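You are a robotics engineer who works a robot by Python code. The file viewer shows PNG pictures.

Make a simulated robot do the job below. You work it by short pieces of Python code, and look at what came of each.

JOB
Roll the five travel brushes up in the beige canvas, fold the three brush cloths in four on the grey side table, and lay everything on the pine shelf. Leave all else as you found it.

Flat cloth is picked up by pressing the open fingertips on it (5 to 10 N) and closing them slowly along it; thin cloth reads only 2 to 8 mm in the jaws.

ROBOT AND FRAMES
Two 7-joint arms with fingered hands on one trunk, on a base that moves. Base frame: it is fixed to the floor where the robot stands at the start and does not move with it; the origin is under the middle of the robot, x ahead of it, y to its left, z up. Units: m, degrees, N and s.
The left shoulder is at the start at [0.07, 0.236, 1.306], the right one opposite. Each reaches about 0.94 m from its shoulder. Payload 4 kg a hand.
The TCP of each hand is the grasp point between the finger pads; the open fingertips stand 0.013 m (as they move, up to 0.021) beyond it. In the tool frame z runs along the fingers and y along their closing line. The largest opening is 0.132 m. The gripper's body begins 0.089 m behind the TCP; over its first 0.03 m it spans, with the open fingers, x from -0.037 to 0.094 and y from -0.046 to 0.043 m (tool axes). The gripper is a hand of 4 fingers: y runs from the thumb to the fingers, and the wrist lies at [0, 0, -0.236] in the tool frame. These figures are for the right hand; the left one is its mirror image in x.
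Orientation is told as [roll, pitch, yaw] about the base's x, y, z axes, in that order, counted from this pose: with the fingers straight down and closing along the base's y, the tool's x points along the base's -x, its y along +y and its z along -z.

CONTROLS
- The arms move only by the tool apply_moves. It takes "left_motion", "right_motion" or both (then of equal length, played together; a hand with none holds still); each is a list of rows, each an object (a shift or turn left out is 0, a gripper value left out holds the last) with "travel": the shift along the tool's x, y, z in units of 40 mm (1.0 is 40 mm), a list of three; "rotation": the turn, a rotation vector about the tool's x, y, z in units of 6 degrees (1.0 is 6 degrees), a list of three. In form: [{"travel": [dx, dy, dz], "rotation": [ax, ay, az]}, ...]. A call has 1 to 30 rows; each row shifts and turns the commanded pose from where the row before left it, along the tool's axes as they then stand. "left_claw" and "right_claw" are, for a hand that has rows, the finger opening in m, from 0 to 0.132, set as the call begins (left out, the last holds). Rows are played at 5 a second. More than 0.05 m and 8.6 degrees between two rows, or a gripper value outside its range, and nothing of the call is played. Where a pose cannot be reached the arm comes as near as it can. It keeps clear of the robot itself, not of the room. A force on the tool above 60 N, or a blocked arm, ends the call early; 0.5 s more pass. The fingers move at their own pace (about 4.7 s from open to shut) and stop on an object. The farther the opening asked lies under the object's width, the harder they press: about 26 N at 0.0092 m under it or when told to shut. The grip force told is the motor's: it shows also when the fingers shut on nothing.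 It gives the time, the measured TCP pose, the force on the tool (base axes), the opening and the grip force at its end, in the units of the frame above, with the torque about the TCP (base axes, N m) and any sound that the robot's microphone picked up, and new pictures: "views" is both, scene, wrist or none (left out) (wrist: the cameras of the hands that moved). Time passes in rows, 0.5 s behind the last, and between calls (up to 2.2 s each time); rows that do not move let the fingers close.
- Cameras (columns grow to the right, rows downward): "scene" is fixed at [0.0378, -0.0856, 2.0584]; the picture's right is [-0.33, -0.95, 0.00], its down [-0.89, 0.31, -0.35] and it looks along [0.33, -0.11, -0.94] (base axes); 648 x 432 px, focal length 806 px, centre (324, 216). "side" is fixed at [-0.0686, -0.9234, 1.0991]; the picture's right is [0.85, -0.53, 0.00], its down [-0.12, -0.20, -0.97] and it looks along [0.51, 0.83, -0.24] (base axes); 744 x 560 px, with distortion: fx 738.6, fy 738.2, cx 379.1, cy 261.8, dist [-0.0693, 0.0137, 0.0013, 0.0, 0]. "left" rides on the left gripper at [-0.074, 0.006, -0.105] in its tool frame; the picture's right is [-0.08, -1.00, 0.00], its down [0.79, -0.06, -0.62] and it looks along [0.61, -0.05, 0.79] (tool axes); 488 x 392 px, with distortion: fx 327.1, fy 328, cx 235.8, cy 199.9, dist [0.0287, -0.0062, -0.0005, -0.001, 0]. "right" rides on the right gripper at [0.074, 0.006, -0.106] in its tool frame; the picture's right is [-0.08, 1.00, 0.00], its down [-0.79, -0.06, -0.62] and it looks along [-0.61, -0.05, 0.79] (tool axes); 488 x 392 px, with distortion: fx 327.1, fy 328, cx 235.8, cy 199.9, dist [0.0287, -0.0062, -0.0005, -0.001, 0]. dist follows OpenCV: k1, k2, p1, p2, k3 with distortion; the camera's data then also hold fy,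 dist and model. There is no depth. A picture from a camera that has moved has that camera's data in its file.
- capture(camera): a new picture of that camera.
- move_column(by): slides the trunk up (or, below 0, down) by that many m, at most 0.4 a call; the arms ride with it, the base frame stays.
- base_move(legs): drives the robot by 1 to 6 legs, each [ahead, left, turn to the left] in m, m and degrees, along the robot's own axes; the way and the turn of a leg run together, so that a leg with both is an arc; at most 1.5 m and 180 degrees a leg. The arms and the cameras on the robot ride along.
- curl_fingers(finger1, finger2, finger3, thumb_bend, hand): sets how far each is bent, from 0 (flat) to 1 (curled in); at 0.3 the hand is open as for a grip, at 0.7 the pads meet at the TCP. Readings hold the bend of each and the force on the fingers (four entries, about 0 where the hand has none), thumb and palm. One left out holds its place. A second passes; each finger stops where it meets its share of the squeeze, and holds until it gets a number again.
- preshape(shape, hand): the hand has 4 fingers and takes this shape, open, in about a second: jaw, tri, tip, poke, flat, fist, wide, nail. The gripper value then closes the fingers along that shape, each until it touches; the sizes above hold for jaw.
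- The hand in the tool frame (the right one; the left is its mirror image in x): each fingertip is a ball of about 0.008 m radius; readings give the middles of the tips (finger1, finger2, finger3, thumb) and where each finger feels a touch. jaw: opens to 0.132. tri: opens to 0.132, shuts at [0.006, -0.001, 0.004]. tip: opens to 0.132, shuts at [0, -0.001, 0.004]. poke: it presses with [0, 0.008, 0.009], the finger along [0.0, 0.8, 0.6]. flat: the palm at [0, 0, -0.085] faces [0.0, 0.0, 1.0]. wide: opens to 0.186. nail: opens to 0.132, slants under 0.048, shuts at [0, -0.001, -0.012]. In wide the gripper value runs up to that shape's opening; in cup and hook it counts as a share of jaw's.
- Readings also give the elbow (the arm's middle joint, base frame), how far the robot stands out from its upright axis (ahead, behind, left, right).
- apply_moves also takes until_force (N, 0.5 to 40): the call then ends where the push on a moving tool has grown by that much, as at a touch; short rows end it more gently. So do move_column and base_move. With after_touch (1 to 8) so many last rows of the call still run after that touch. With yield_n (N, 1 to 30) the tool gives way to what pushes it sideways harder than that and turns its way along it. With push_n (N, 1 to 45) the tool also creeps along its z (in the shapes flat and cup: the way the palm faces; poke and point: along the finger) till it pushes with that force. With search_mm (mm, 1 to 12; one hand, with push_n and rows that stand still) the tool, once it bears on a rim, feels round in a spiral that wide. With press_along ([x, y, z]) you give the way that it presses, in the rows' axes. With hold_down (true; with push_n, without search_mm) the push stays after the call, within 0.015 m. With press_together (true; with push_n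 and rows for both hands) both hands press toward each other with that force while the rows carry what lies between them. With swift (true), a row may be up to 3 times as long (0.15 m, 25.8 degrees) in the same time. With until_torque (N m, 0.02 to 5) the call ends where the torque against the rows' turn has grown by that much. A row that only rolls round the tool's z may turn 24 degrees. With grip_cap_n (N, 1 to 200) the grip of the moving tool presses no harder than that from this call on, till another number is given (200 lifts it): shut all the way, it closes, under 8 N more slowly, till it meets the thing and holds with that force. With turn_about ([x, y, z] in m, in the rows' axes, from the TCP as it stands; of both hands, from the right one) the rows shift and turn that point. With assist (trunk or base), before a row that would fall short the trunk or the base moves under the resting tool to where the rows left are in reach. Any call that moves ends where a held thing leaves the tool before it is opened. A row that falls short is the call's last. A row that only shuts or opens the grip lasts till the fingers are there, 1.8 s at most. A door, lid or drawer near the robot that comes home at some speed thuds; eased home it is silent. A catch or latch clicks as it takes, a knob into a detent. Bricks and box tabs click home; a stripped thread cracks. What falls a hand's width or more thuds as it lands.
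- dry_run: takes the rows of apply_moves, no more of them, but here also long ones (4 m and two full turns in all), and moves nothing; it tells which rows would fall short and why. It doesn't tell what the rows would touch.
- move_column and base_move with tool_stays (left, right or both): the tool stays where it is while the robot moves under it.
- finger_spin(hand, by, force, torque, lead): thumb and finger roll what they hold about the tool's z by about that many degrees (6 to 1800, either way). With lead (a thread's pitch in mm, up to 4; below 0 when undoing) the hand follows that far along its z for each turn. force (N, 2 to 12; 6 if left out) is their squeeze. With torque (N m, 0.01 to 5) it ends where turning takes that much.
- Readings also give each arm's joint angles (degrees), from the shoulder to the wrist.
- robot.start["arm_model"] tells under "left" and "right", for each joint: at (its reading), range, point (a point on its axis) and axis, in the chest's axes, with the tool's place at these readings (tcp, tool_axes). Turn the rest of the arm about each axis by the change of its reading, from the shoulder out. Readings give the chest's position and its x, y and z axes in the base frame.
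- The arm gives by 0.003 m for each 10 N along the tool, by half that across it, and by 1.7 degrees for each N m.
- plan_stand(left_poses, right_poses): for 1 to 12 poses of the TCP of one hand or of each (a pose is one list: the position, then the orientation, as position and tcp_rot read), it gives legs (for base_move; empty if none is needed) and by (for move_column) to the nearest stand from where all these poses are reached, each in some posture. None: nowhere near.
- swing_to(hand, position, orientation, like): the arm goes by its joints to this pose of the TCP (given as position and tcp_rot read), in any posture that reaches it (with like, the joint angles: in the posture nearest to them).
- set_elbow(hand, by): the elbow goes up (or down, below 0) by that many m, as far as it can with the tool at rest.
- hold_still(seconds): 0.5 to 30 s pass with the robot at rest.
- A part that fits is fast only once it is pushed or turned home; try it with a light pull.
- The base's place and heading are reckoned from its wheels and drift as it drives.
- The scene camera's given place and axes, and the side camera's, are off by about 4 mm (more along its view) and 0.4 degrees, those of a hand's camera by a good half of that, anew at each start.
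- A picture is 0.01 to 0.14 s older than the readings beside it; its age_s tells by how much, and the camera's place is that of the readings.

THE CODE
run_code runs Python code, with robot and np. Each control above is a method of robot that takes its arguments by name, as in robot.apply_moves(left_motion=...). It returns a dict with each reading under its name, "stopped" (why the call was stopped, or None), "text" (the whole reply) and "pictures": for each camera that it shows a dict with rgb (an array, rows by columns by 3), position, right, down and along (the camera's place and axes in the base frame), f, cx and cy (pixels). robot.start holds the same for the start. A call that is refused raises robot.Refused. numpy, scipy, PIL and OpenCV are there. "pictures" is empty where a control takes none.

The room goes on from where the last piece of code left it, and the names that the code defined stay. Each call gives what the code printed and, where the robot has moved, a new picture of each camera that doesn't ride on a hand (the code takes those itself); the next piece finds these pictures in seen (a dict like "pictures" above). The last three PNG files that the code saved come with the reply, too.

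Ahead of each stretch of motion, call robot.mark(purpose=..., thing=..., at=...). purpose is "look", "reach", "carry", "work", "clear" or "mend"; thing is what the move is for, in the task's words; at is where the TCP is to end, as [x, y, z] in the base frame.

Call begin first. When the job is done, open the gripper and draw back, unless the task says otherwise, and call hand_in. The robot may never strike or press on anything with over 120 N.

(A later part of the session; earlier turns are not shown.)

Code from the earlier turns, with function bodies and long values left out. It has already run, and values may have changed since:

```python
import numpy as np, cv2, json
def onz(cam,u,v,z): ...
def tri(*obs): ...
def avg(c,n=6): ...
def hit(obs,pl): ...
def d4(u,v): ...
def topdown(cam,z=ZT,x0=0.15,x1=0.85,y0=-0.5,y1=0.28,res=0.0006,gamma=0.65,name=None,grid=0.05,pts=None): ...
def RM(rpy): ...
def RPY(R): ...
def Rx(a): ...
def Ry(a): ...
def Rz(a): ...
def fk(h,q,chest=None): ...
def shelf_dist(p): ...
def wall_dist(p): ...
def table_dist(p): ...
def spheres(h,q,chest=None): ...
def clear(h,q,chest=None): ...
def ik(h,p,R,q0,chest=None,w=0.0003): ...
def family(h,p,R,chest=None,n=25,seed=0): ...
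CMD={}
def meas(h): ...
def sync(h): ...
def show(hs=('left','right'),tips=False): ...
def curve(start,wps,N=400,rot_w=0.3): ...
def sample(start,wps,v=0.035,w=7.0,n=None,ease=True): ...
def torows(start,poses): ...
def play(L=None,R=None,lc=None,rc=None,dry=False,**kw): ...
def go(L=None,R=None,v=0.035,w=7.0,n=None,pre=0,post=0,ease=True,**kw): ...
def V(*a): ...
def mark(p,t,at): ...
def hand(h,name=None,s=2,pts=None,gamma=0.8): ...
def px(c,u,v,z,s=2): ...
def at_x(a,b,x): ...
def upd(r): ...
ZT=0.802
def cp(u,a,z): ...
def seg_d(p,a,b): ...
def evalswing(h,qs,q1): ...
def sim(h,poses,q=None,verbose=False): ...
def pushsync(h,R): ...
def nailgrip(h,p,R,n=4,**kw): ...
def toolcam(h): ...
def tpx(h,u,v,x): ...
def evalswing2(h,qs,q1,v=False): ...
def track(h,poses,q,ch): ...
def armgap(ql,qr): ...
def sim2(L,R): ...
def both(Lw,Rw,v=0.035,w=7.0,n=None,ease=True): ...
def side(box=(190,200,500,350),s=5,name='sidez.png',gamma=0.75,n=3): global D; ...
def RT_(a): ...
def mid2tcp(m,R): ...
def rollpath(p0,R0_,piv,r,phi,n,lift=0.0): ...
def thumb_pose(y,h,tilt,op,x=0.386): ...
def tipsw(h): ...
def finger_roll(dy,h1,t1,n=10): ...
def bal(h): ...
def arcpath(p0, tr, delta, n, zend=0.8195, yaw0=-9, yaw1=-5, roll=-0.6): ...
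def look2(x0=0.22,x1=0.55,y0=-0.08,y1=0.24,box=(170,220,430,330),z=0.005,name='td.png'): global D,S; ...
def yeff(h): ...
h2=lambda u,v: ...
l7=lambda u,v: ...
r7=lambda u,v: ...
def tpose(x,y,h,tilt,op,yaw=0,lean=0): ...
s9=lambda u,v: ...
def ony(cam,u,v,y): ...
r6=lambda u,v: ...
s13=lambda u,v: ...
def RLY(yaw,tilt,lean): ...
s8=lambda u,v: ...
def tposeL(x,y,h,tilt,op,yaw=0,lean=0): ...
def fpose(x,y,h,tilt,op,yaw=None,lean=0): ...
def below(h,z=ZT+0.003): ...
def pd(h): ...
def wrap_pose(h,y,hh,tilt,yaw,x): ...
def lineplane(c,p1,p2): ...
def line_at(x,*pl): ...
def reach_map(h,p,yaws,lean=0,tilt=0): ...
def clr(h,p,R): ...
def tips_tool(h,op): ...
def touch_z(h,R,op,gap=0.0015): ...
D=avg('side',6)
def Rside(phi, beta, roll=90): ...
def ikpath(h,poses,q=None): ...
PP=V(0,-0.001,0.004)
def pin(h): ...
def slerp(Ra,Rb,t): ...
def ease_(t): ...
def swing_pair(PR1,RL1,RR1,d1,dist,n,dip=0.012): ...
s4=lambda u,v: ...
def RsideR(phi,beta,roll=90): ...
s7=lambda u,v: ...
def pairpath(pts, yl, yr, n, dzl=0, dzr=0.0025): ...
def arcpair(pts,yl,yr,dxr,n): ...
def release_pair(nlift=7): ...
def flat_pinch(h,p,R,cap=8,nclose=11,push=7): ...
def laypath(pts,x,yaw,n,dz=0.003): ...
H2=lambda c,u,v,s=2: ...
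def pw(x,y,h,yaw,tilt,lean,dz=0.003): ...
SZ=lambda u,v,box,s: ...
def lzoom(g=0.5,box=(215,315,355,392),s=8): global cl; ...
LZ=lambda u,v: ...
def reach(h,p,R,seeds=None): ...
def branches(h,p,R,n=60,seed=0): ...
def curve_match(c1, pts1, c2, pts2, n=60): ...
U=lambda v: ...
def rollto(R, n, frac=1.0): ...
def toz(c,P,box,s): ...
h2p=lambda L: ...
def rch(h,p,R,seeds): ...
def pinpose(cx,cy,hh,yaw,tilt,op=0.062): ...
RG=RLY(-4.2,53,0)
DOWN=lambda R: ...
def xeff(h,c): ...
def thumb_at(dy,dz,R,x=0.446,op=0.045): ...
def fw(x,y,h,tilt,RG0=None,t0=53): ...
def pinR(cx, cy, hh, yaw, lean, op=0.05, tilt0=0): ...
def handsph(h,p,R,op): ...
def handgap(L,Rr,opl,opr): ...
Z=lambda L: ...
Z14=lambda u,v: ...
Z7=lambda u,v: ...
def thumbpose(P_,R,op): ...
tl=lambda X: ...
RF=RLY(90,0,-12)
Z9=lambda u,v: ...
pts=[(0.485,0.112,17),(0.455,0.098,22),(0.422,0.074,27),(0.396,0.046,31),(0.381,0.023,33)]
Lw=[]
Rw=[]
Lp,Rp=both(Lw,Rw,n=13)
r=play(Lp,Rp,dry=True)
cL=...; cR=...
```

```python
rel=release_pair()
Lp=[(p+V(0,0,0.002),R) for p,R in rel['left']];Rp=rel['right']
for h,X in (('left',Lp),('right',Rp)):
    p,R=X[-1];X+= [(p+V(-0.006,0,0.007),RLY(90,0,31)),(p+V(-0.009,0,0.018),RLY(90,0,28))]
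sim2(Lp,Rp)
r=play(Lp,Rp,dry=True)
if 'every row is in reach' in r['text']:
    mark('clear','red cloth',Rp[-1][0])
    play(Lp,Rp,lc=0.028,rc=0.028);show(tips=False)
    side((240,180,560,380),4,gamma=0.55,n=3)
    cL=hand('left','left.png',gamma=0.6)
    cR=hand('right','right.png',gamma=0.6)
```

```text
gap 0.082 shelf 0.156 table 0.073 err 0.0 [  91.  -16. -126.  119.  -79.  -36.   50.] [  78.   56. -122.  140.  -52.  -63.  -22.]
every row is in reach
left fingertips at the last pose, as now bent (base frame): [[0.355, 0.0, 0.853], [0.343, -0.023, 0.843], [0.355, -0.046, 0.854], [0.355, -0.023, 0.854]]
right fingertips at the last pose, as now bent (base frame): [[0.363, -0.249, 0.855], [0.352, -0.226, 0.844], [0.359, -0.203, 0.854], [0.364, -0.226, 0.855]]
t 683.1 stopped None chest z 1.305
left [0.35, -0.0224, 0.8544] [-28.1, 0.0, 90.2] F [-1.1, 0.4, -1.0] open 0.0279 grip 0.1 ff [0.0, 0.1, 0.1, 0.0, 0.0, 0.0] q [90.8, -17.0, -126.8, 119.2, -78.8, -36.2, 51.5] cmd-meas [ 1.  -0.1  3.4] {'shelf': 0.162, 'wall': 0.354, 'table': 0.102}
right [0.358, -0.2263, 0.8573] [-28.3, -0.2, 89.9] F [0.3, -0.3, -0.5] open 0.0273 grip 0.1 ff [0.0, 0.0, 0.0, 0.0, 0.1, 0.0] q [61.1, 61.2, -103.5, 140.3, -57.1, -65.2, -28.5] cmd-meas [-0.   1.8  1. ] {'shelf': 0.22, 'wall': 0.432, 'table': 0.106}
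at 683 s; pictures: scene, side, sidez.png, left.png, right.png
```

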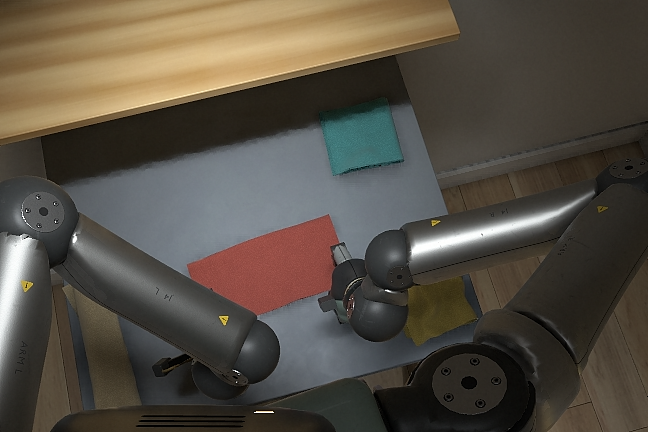

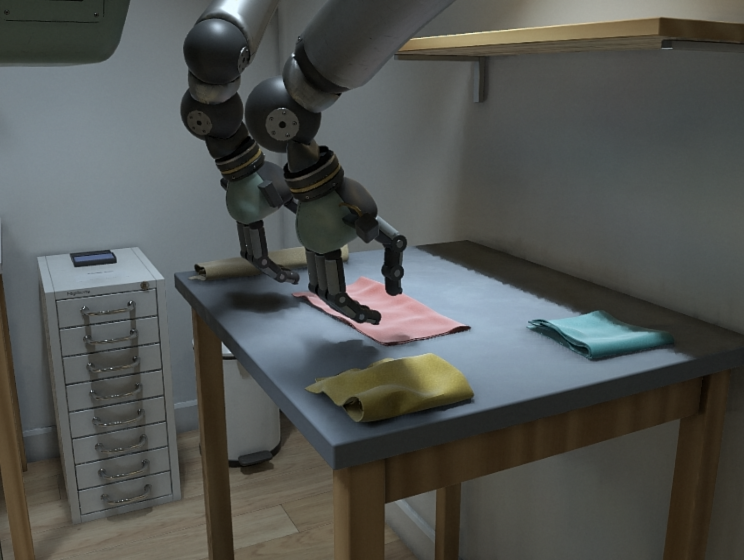

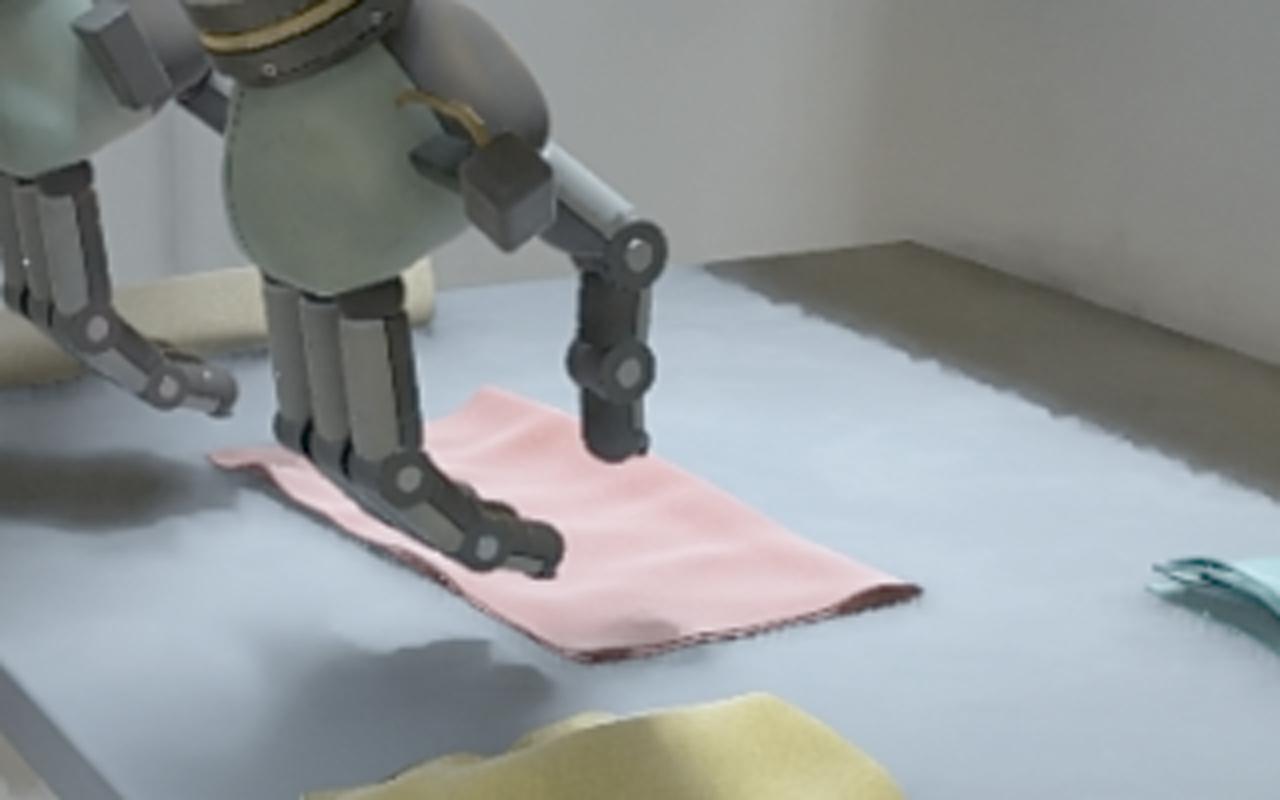

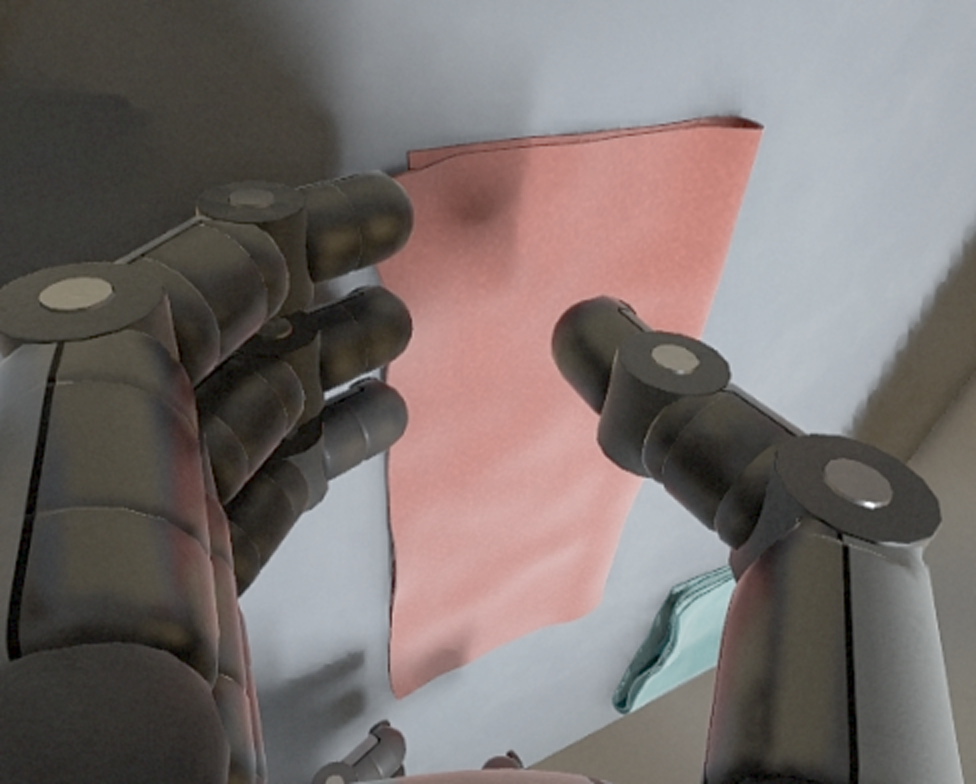

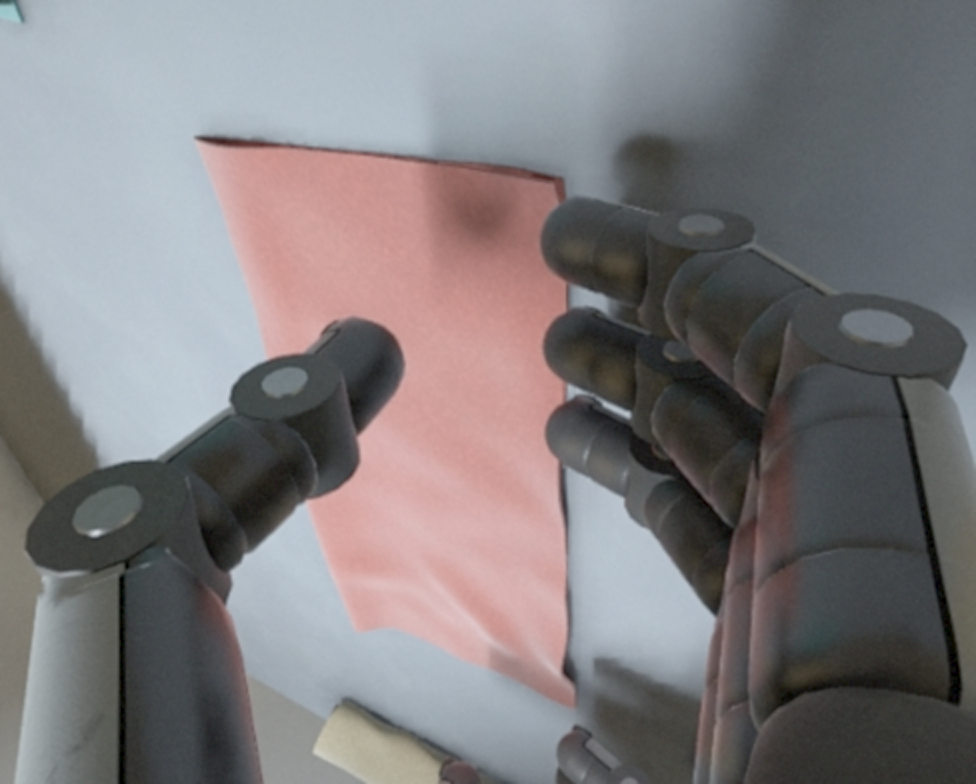

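```python
S=avg('scene',6);topdown(S,ZT+0.003,0.3,0.68,-0.48,0.06,0.0005,name='top.png',grid=0.025)
for nm,c,L in (('L',cL,[(408,150),(763,127),(398,698),(600,607)]),('R',cR,[(563,178),(196,138),(573,706),(358,630)])):
    print(nm,[px(c,u,v,ZT+0.004).tolist() for u,v in L])
for u,v in [(188,264),(330,214)]: print(onz(S,u,v,ZT+0.005).round(4))
```

```text
L [[0.3567, 0.0034, 0.806], [0.4724, 0.0012, 0.806], [0.3574, -0.2392, 0.806], [0.4724, -0.241, 0.806]]
R [[0.3587, -0.2447, 0.806], [0.4793, -0.2448, 0.806], [0.3524, -0.0044, 0.806], [0.4794, 0.021, 0.806]]
[ 0.4722 -0.002   0.807 ]
[ 0.479 -0.248  0.807]
at 683 s; pictures: top.png
```

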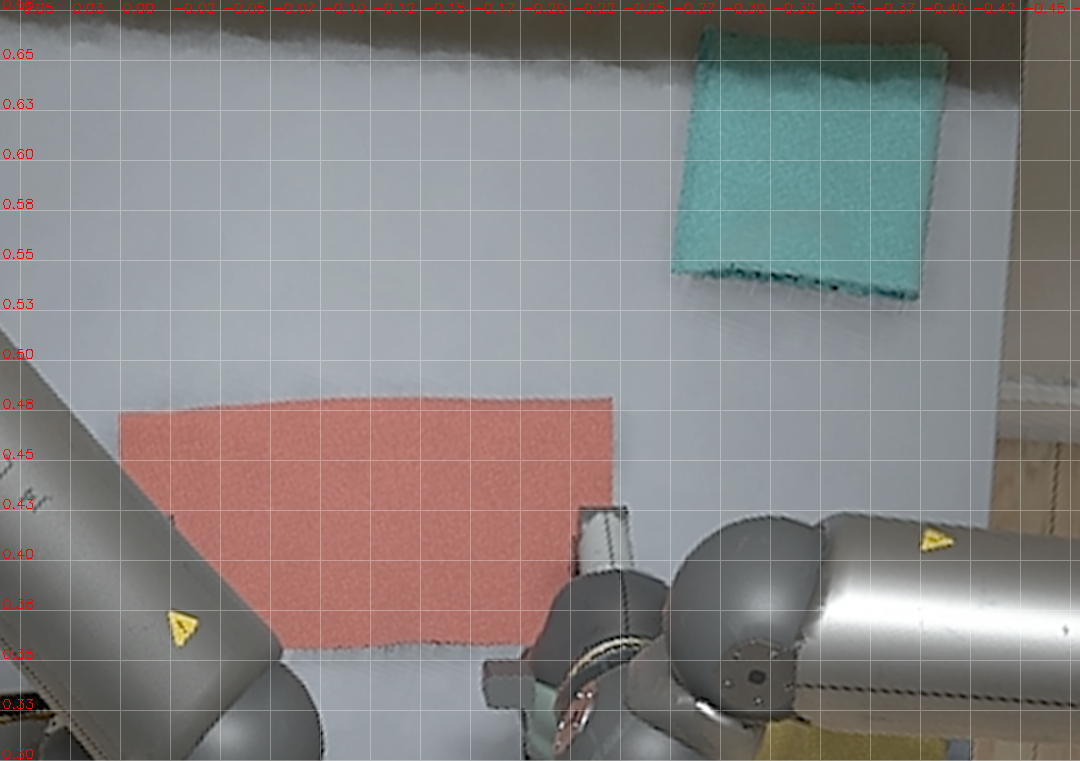

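```python
def pinL(cx,cy,hh,yaw):
    p,R=pinpose(cx,cy,hh,yaw,-42);R2=Ry(-1.1)@R
    m=(V(-0.023,0.039,0.0055)+V(0,-0.0405,0.004))/2
    return p+R@m-R2@m,R2
a=pinL(0.414,-0.120,0.035,1.3);b=pinL(0.414,-0.120,0.019,1.3)
Lp=sample(CMD['left'],[(V(0.385,-0.06,0.868),slerp(CMD['left'][1],a[1],0.55)),a,b],n=14)
p0,Rr=CMD['right']
Rp=sample(CMD['right'],[(V(0.405,-0.29,0.885),slerp(Rr,RG,0.3)),(V(0.432,-0.43,0.885),slerp(Rr,RG,0.72)),(V(0.435,-0.52,0.84),RG)],n=19)
Lp=[CMD['left']]*2+Lp;Lp+=[Lp[-1]]*(len(Rp)-len(Lp))
print([handgap(x,y,0.062,0.045)[0] for x,y in zip(Lp,Rp)]);sim2(Lp,Rp)
print([round(float((lambda A:(table_dist(A[:,:3])-A[:,3]).min())(handsph('right',*y,0.045))),3) for y in Rp])
r=play(Lp,Rp,dry=True)
if 'every row is in reach' in r['text']:
    mark('reach','red cloth',Lp[-1][0])
    play(Lp,Rp,lc=0.062,rc=0.045);show(tips=False);print(tipsw('left'))
    cL=hand('left','left.png',gamma=0.6,pts=below('left'))
    S=avg('scene',3);topdown(S,ZT+0.003,0.3,0.68,-0.48,0.06,0.0005,name='top.png',grid=0.025)
```

```text
[0.057, 0.075, 0.099, 0.123, 0.147, 0.166, 0.181, 0.191, 0.203, 0.214, 0.221, 0.227, 0.234, 0.245, 0.265, 0.284, 0.301, 0.315, 0.323]
gap 0.094 shelf 0.088 table 0.042 err 0.0 [  77.   19. -120.  101.  -16.   -7.   -4.] [  65.   55. -125.   31.  -52.   88.   -9.]
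[0.03, 0.037, 0.044, 0.051, 0.056, 0.059, 0.061, 0.063, 0.063, 0.06, 0.058, 0.055, 0.053, 0.055, 0.057, 0.062, 0.07, 0.072, 0.074]
every row is in reach
left fingertips at the last pose, as now bent (base frame): [[0.389, -0.117, 0.815], [0.395, -0.133, 0.829], [0.402, -0.149, 0.844], [0.439, -0.122, 0.822]]
right fingertips at the last pose, as now bent (base frame): [[0.413, -0.503, 0.853], [0.436, -0.504, 0.853], [0.459, -0.506, 0.853], [0.434, -0.533, 0.817]]
t 688.1 stopped None chest z 1.3053
left [0.416, -0.1245, 0.8292] [13.7, 40.3, 112.0] F [0.6, 0.8, 0.1] open 0.0612 grip 0.0 ff [0.1, 0.1, 0.1, 0.0, 0.1, 0.0] q [76.1, 20.1, -119.6, 101.3, -16.2, -8.1, -4.3] cmd-meas [ 0.5 -0.7  2.9] {'shelf': 0.125, 'wall': 0.337, 'table': 0.04}
right [0.4352, -0.521, 0.8384] [53.3, -0.2, -4.3] F [0.2, 0.1, 0.0] open 0.0441 grip 0.0 ff [0.0, 0.0, 0.0, 0.1, 0.0, 0.1] q [64.6, 54.5, -124.5, 28.4, -56.1, 88.9, -14.4] cmd-meas [-0.2  1.   1.6] {'shelf': 0.182, 'wall': 0.265, 'table': 0.152}
[[ 0.373  -0.1198  0.0162]
 [ 0.38   -0.1354  0.0303]
 [ 0.3858 -0.1525  0.0453]
 [ 0.4562 -0.1184  0.017 ]]
at 688 s; pictures: scene, side, left.png, top.png
```

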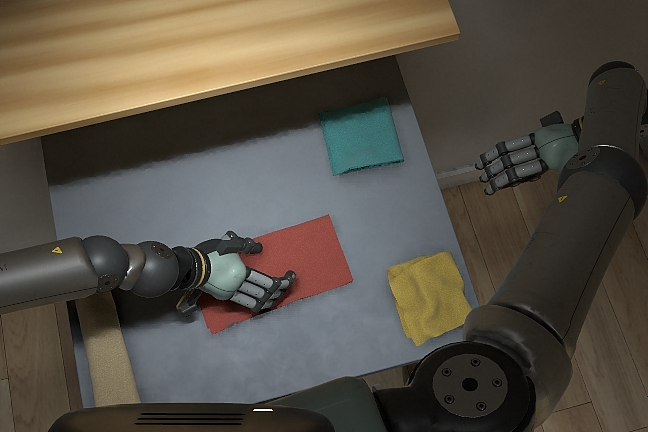

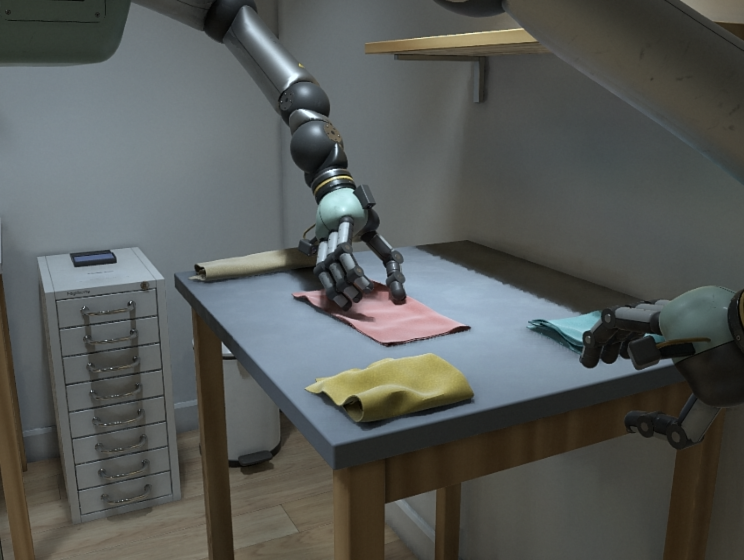

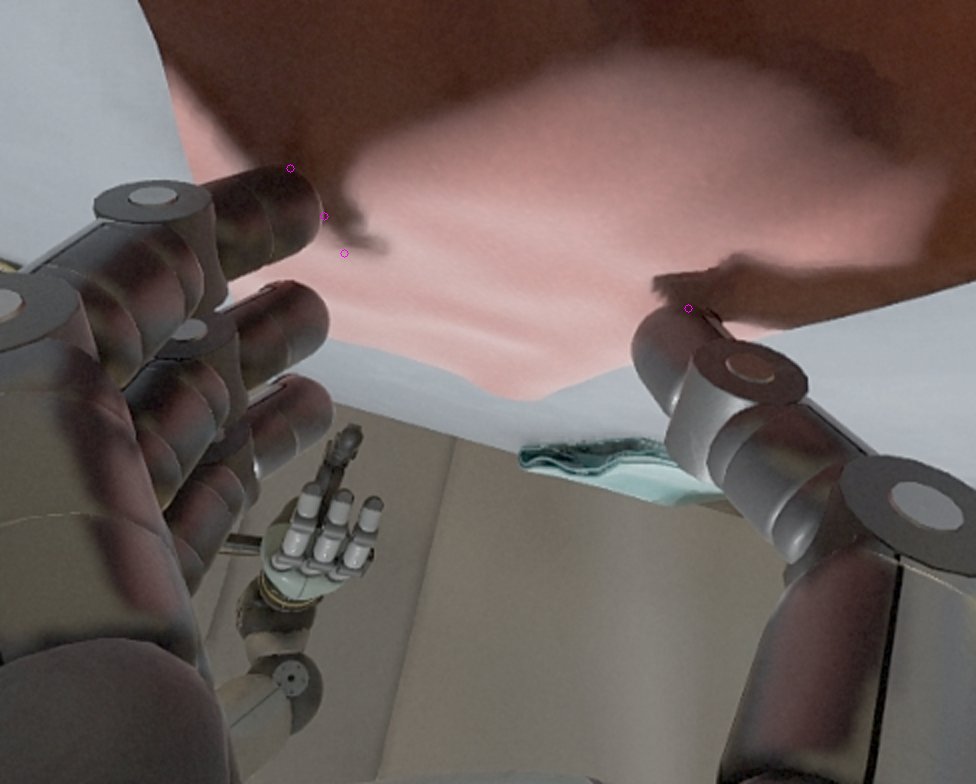

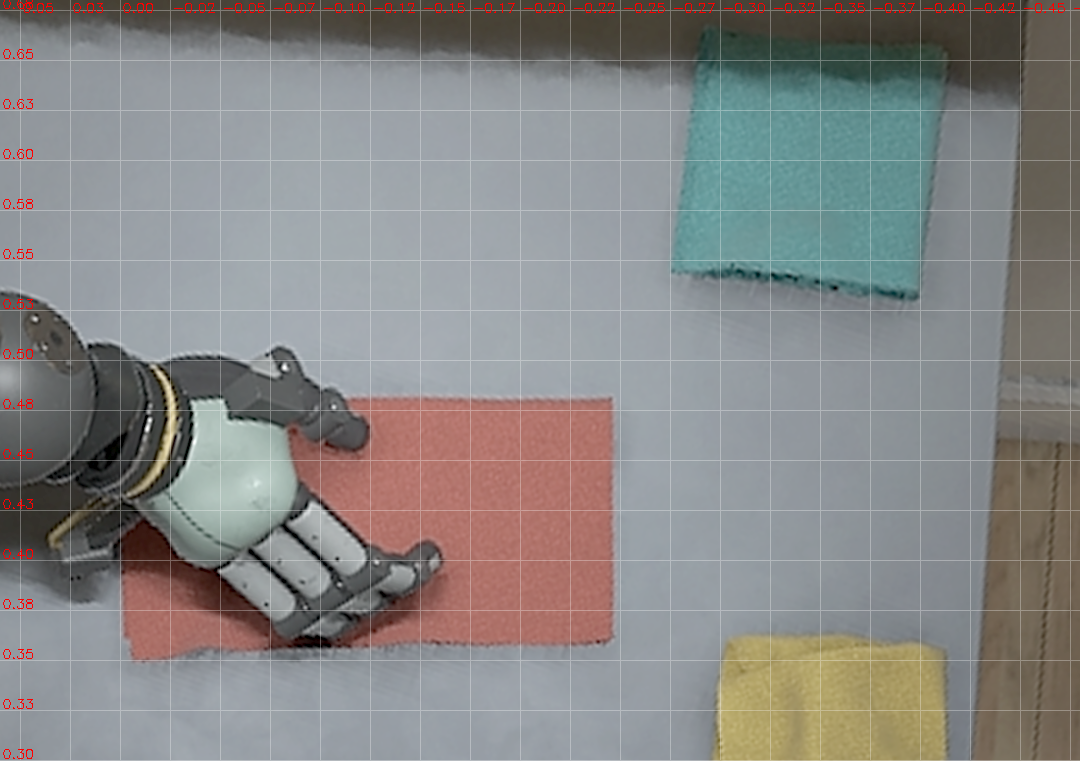

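```python
b=CMD['left']
pre=[(b[0]+V(0,0,-0.002*k),b[1]) for k in (1,2)];pre+=[pre[-1]]*3
m1=pinL(0.437,-0.170,0.015,0.8);m2=pinL(0.4445,-0.25,0.015,-0.5);c=pinL(0.445,-0.3345,0.015,-1.5)
P1=pre+sample(pre[-1],[m1,m2,c],n=17)
sim2(P1,[CMD['right']]*len(P1));r=play(L=P1,dry=True)
if 'every row is in reach' in r['text']:
    mark('work','red cloth',c[0])
    play(L=P1,push_n=4.5,press_along=DOWN(b[1]));show(['left'],True);print(tipsw('left'))
    pushsync('left',c[1])
    cR=hand('right','right.png',gamma=0.6)
    S=avg('scene',3);topdown(S,ZT+0.003,0.3,0.68,-0.54,0.0,0.0005,name='top.png',grid=0.025)
    side((380,230,700,450),4,gamma=0.6)
```

```text
gap 0.246 shelf 0.092 table 0.038 err 0.0 [  71.  -16. -115.   59.  -24.    5.    1.] [  65.   54. -125.   27.  -55.   90.  -13.]
every row is in reach
left fingertips at the last pose, as now bent (base frame): [[0.405, -0.333, 0.814], [0.411, -0.349, 0.829], [0.416, -0.366, 0.844], [0.488, -0.335, 0.816]]
t 692.9 stopped None chest z 1.3055
left [0.4485, -0.3392, 0.8235] [13.4, 40.3, 109.3] F [0.4, 2.6, 5.4] open 0.0615 grip 0.1 ff [0.0, 0.0, 0.0, 0.0, 3.3, 0.0] q [69.3, -14.7, -112.2, 59.7, -25.1, 2.7, -1.7] cmd-meas [0. 0. 0.] {'shelf': 0.095, 'wall': 0.285, 'table': 0.035}
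   tips [[-0.0228, 0.0391, 0.005], [-0.0006, 0.0375, 0.0044], [0.0229, 0.0384, 0.0049], [0.0005, -0.0398, 0.0038]] bend [0.51, 0.51, 0.51, 0.52]
[[ 0.4049 -0.3332  0.01  ]
 [ 0.412  -0.3485  0.0245]
 [ 0.4171 -0.3659  0.0395]
 [ 0.4871 -0.3349  0.012 ]]
at 693 s; pictures: scene, side, right.png, top.png, sidez.png
```

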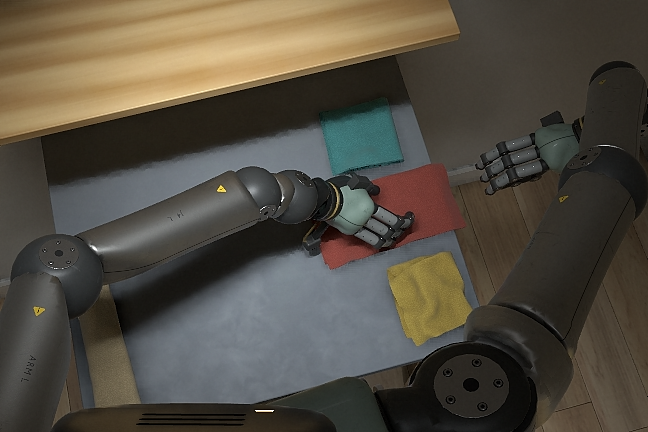

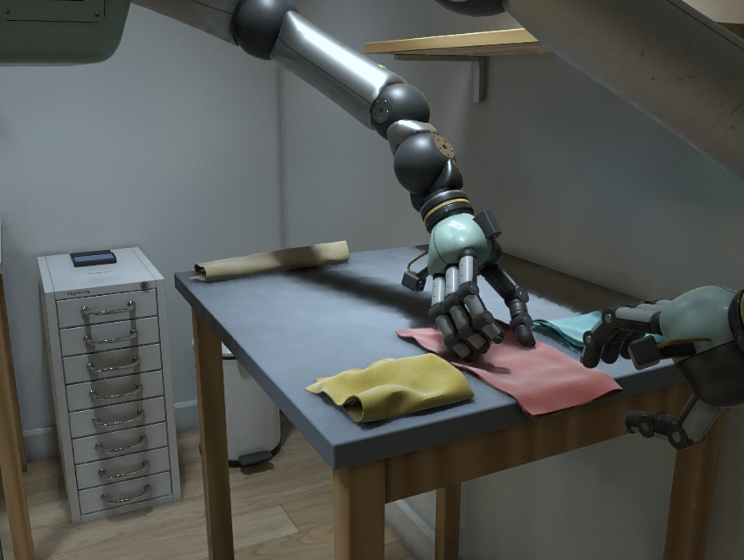

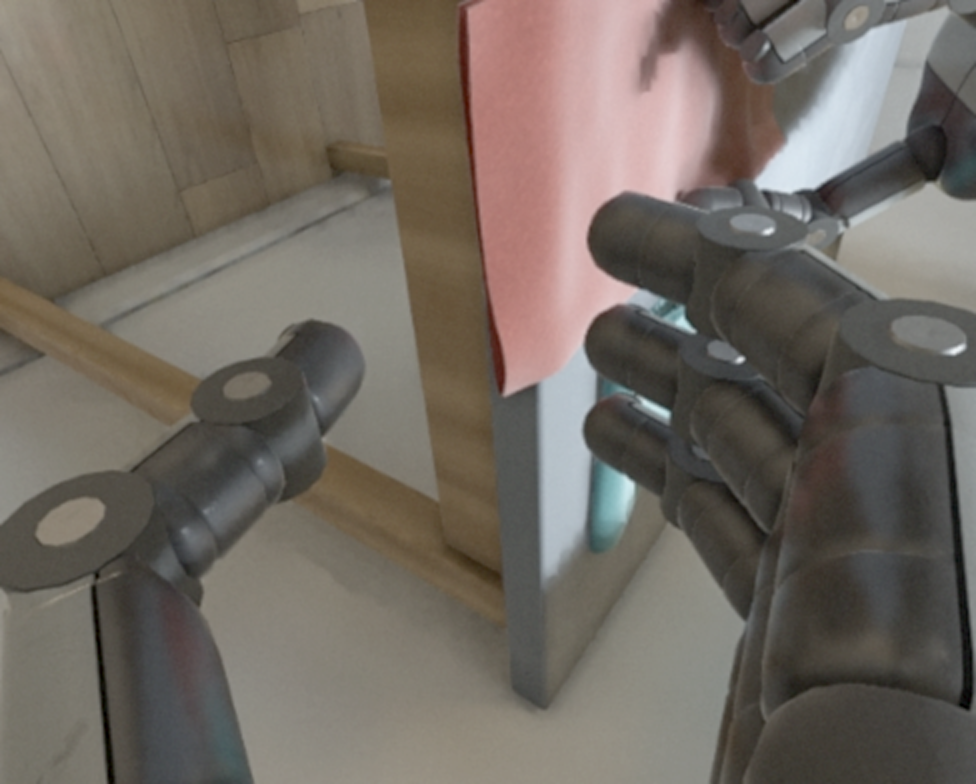

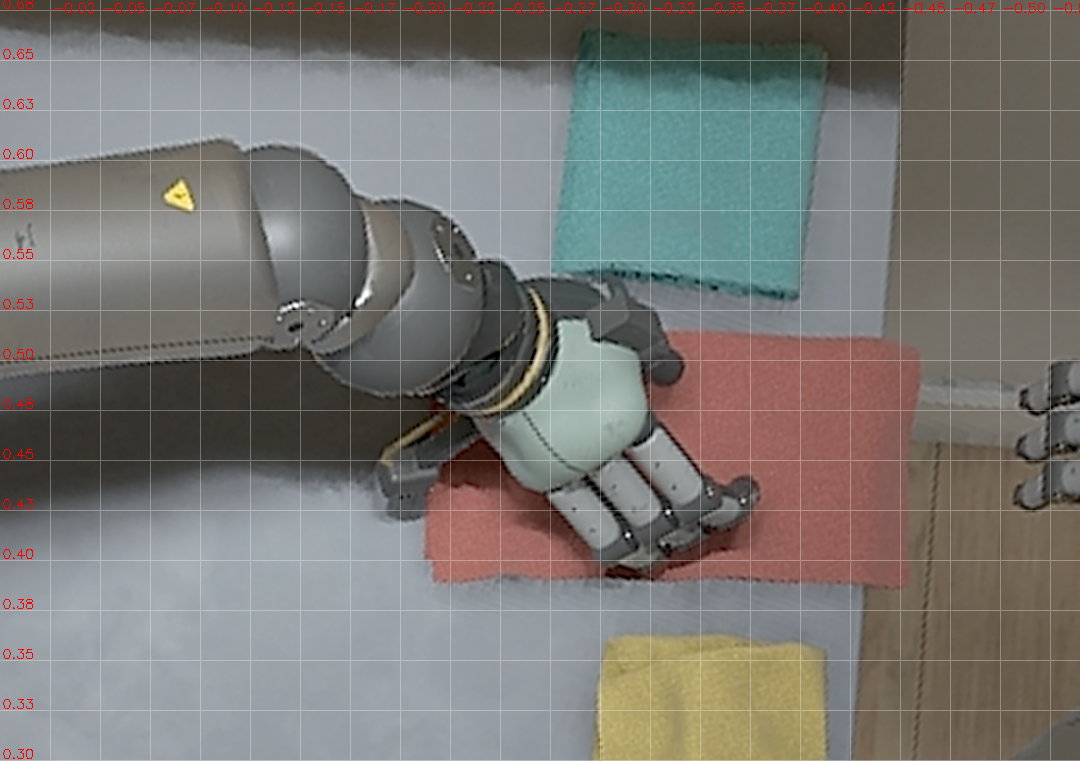

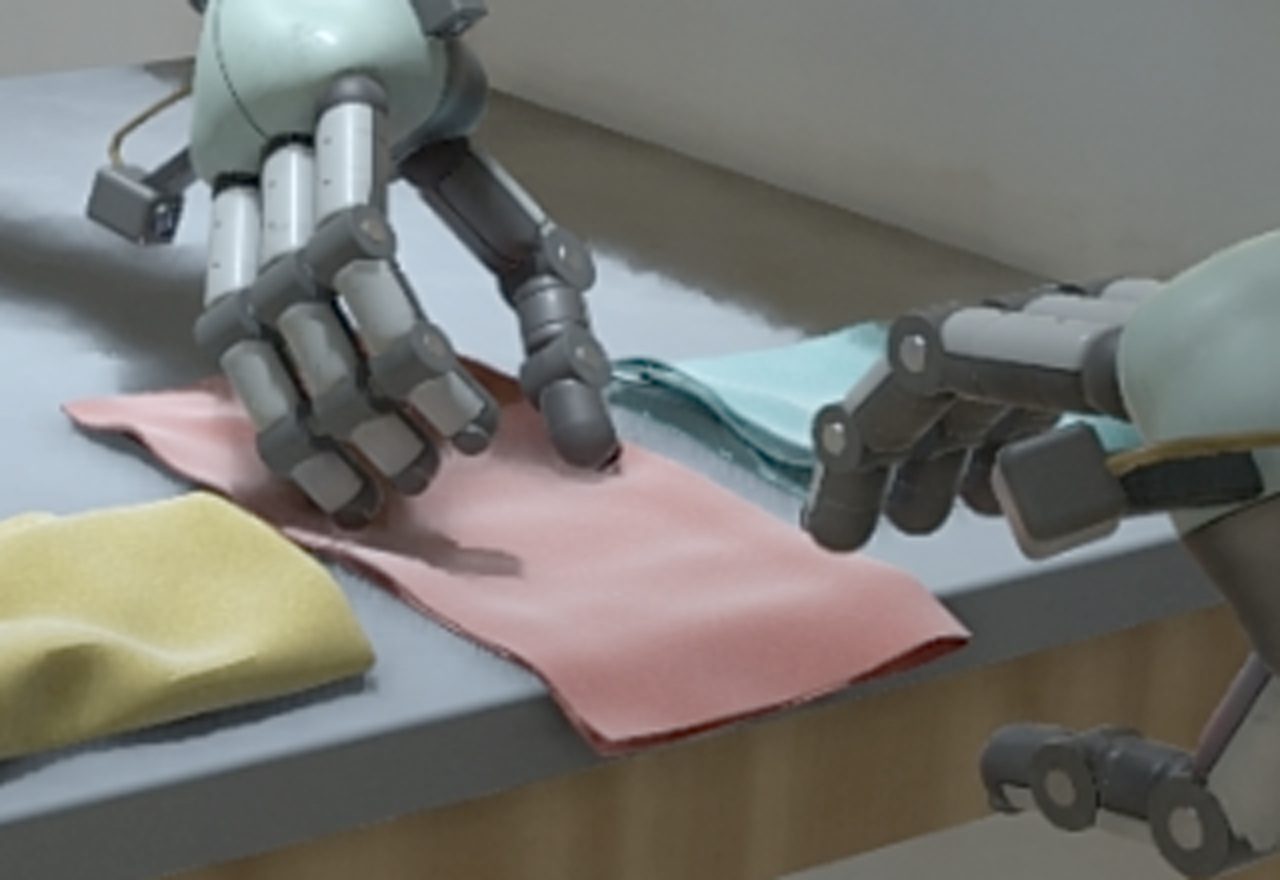

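```python
print(tri(H2(cR,462,8),(D,*SZ(603,750,(380,230),4))),tri(H2(cR,505,394),(D,*SZ(968,637,(380,230),4))))
w1=thumb_at(-0.034,-0.036,RG);w2=thumb_at(-0.015,-0.033,RG);w3=thumb_at(-0.0135,-0.002,RG)
Rp=sample(CMD['right'],[w1,w2],n=7)+sample(w2,[w3],n=5)
print(min(handgap(CMD['left'],y,0.062,0.045)[0] for y in Rp))
r=play(R=Rp,dry=True)
if 'every row is in reach' in r['text']:
    mark('reach','end of the red cloth',w3[0])
    play(R=Rp);show(tips=False);print(tipsw('right'))
    cR=hand('right','right.png',gamma=0.6)
    side((380,230,700,450),4,gamma=0.6)
```

```text
(array([ 0.3885, -0.4559,  0.7934]), [0.0, 0.0]) (array([ 0.5029, -0.4652,  0.7995]), [0.0011, 0.0011])
0.029
every row is in reach
right fingertips at the last pose, as now bent (base frame): [[0.426, -0.417, 0.847], [0.449, -0.418, 0.847], [0.472, -0.419, 0.848], [0.446, -0.456, 0.798]]
t 695.9 stopped None chest z 1.3051
left [0.4481, -0.3388, 0.8234] [13.4, 40.3, 108.8] F [0.2, 1.3, 3.9] open 0.0618 grip 0.0 ff [0.1, 0.0, 0.0, 0.0, 1.9, 0.0] q [69.4, -14.7, -112.3, 59.7, -25.1, 3.1, -2.0] cmd-meas [ 0.4 -0.4  0.1] {'shelf': 0.095, 'wall': 0.286, 'table': 0.035}
right [0.4481, -0.4414, 0.8269] [53.1, -0.2, -4.3] F [0.0, 0.4, -0.2] open 0.0441 grip 0.0 ff [0.0, 0.0, 0.0, 0.0, 0.0, 0.0] q [53.5, 61.1, -85.0, 46.9, -71.5, 57.5, -17.1] cmd-meas [-0.9  2.8  1. ] {'shelf': 0.172, 'wall': 0.257, 'table': 0.081}
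[[ 0.4267 -0.4182  0.046 ]
 [ 0.4496 -0.4192  0.0456]
 [ 0.4723 -0.4206  0.0465]
 [ 0.447  -0.4576 -0.0029]]
at 696 s; pictures: scene, side, right.png, sidez.png
```

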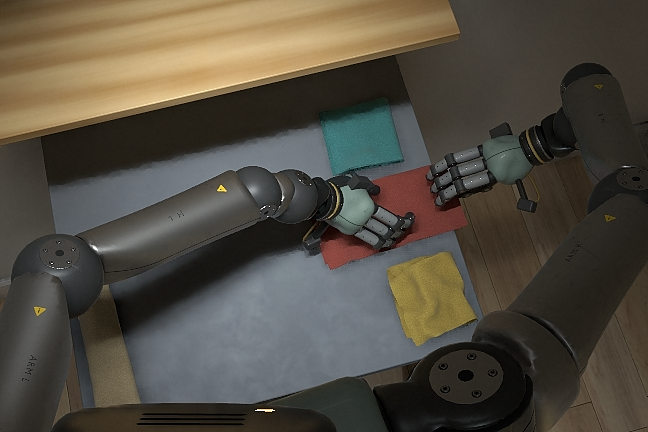

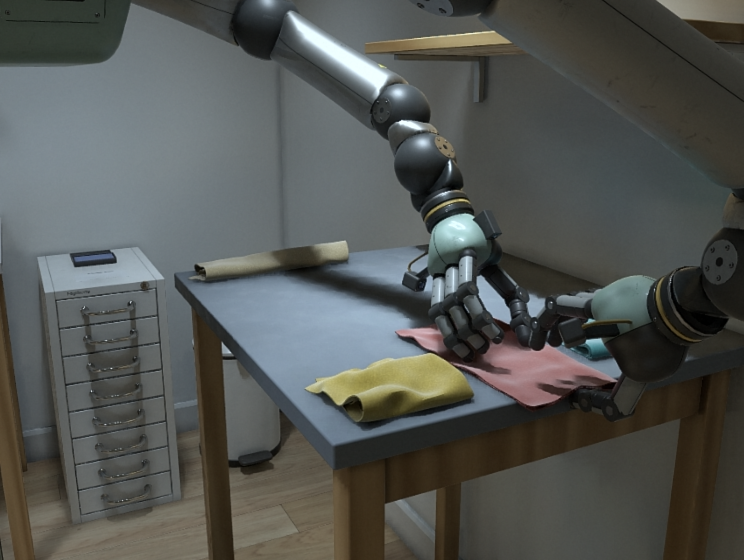

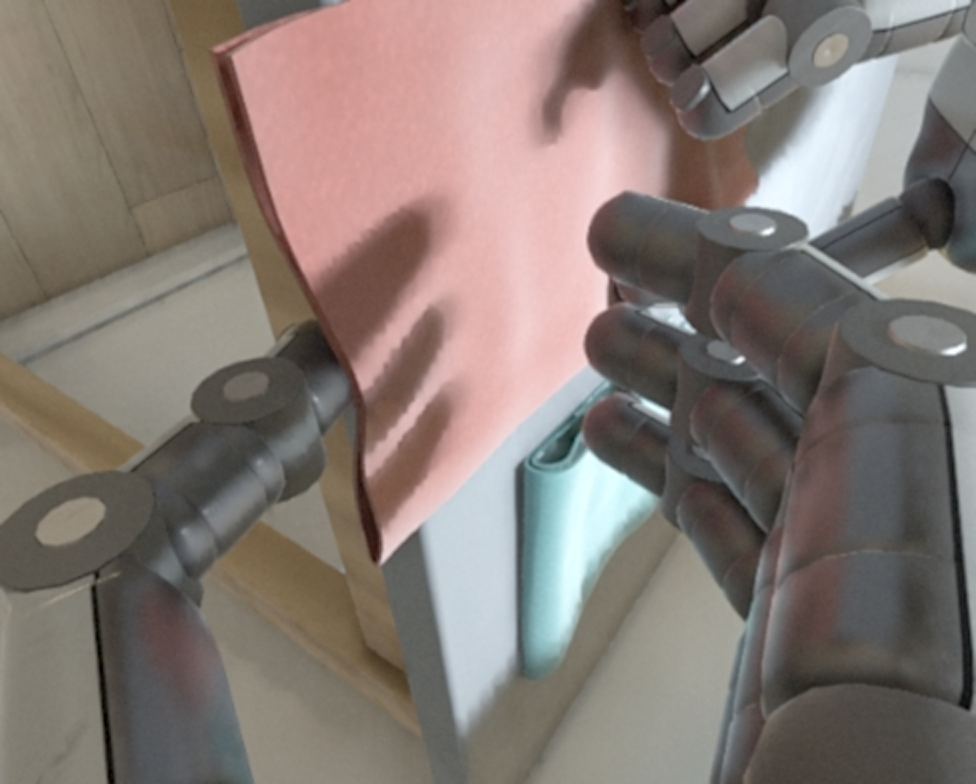

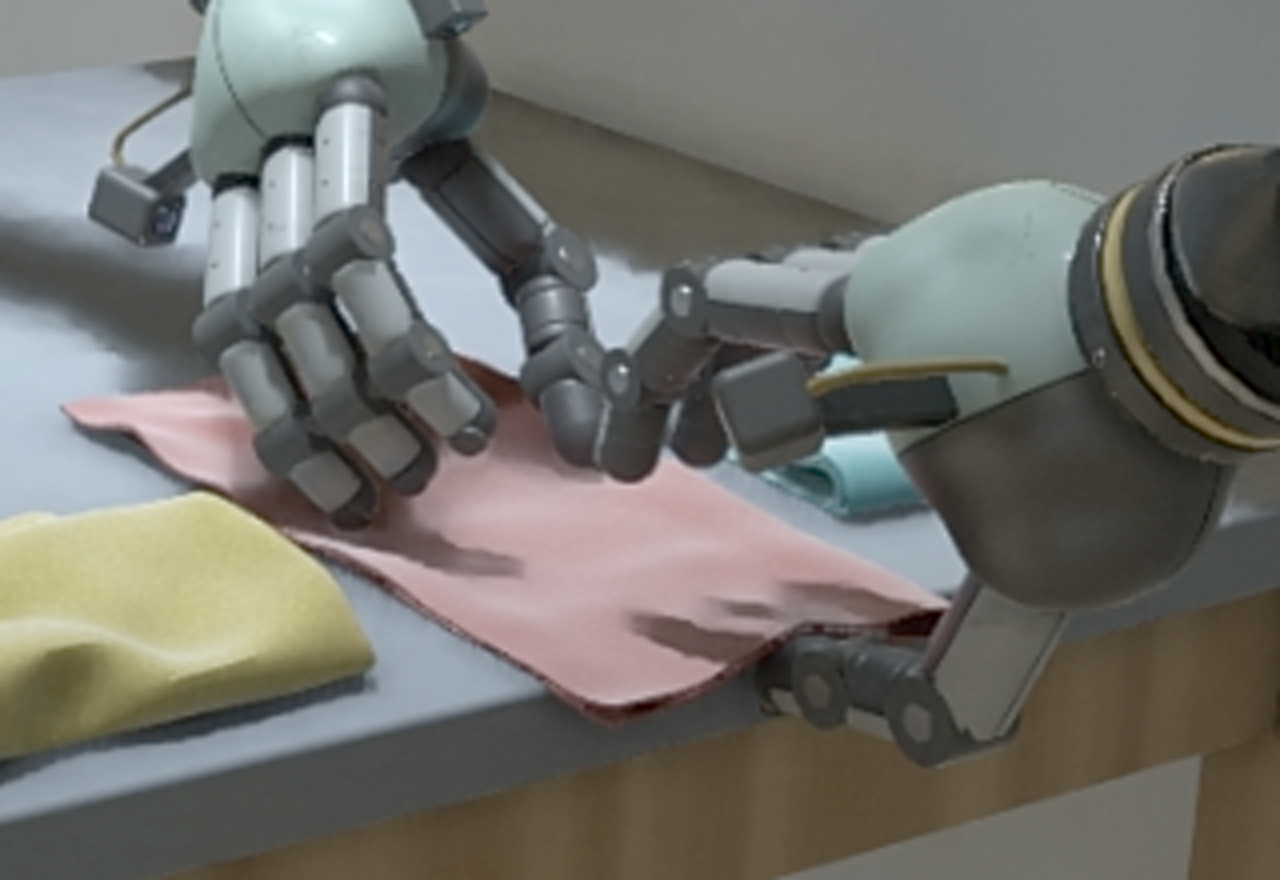

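```python
pc,Rc=CMD['right'];g=(pc+V(0,-0.005,-0.003),Rc)
Rp=sample(CMD['right'],[g],n=7,ease=False)+[g]*4
mark('work','end of the red cloth',g[0])
play(R=Rp,rc=0,grip_cap_n=8);show(['right'],True);print(pin('right'))
cR=hand('right','right.png',gamma=0.6)
side((380,230,700,450),4,gamma=0.6)
S=avg('scene',3);topdown(S,ZT+0.003,0.3,0.68,-0.54,0.0,0.0005,name='top.png',grid=0.025)
```

```text
t 700.4 stopped None chest z 1.3056
right [0.4481, -0.4452, 0.8235] [53.2, -0.2, -4.3] F [0.3, 0.7, 0.2] open 0.0 grip 8.1 ff [0.0, 0.0, 0.1, 0.0, 0.0, 0.1] q [55.4, 60.8, -90.1, 46.3, -68.3, 60.5, -15.5] cmd-meas [-0.9  1.6  1.4] {'shelf': 0.173, 'wall': 0.259, 'table': 0.082}
   tips [[0.0231, 0.0011, 0.0033], [-0.0002, 0.0119, 0.008], [-0.0231, 0.0007, 0.0035], [0.0, -0.005, 0.0045]] bend [0.73, 0.66, 0.73, 0.7]
[ 0.44739271 -0.44103485  0.82173688]
at 700 s; pictures: scene, side, right.png, sidez.png, top.png
```

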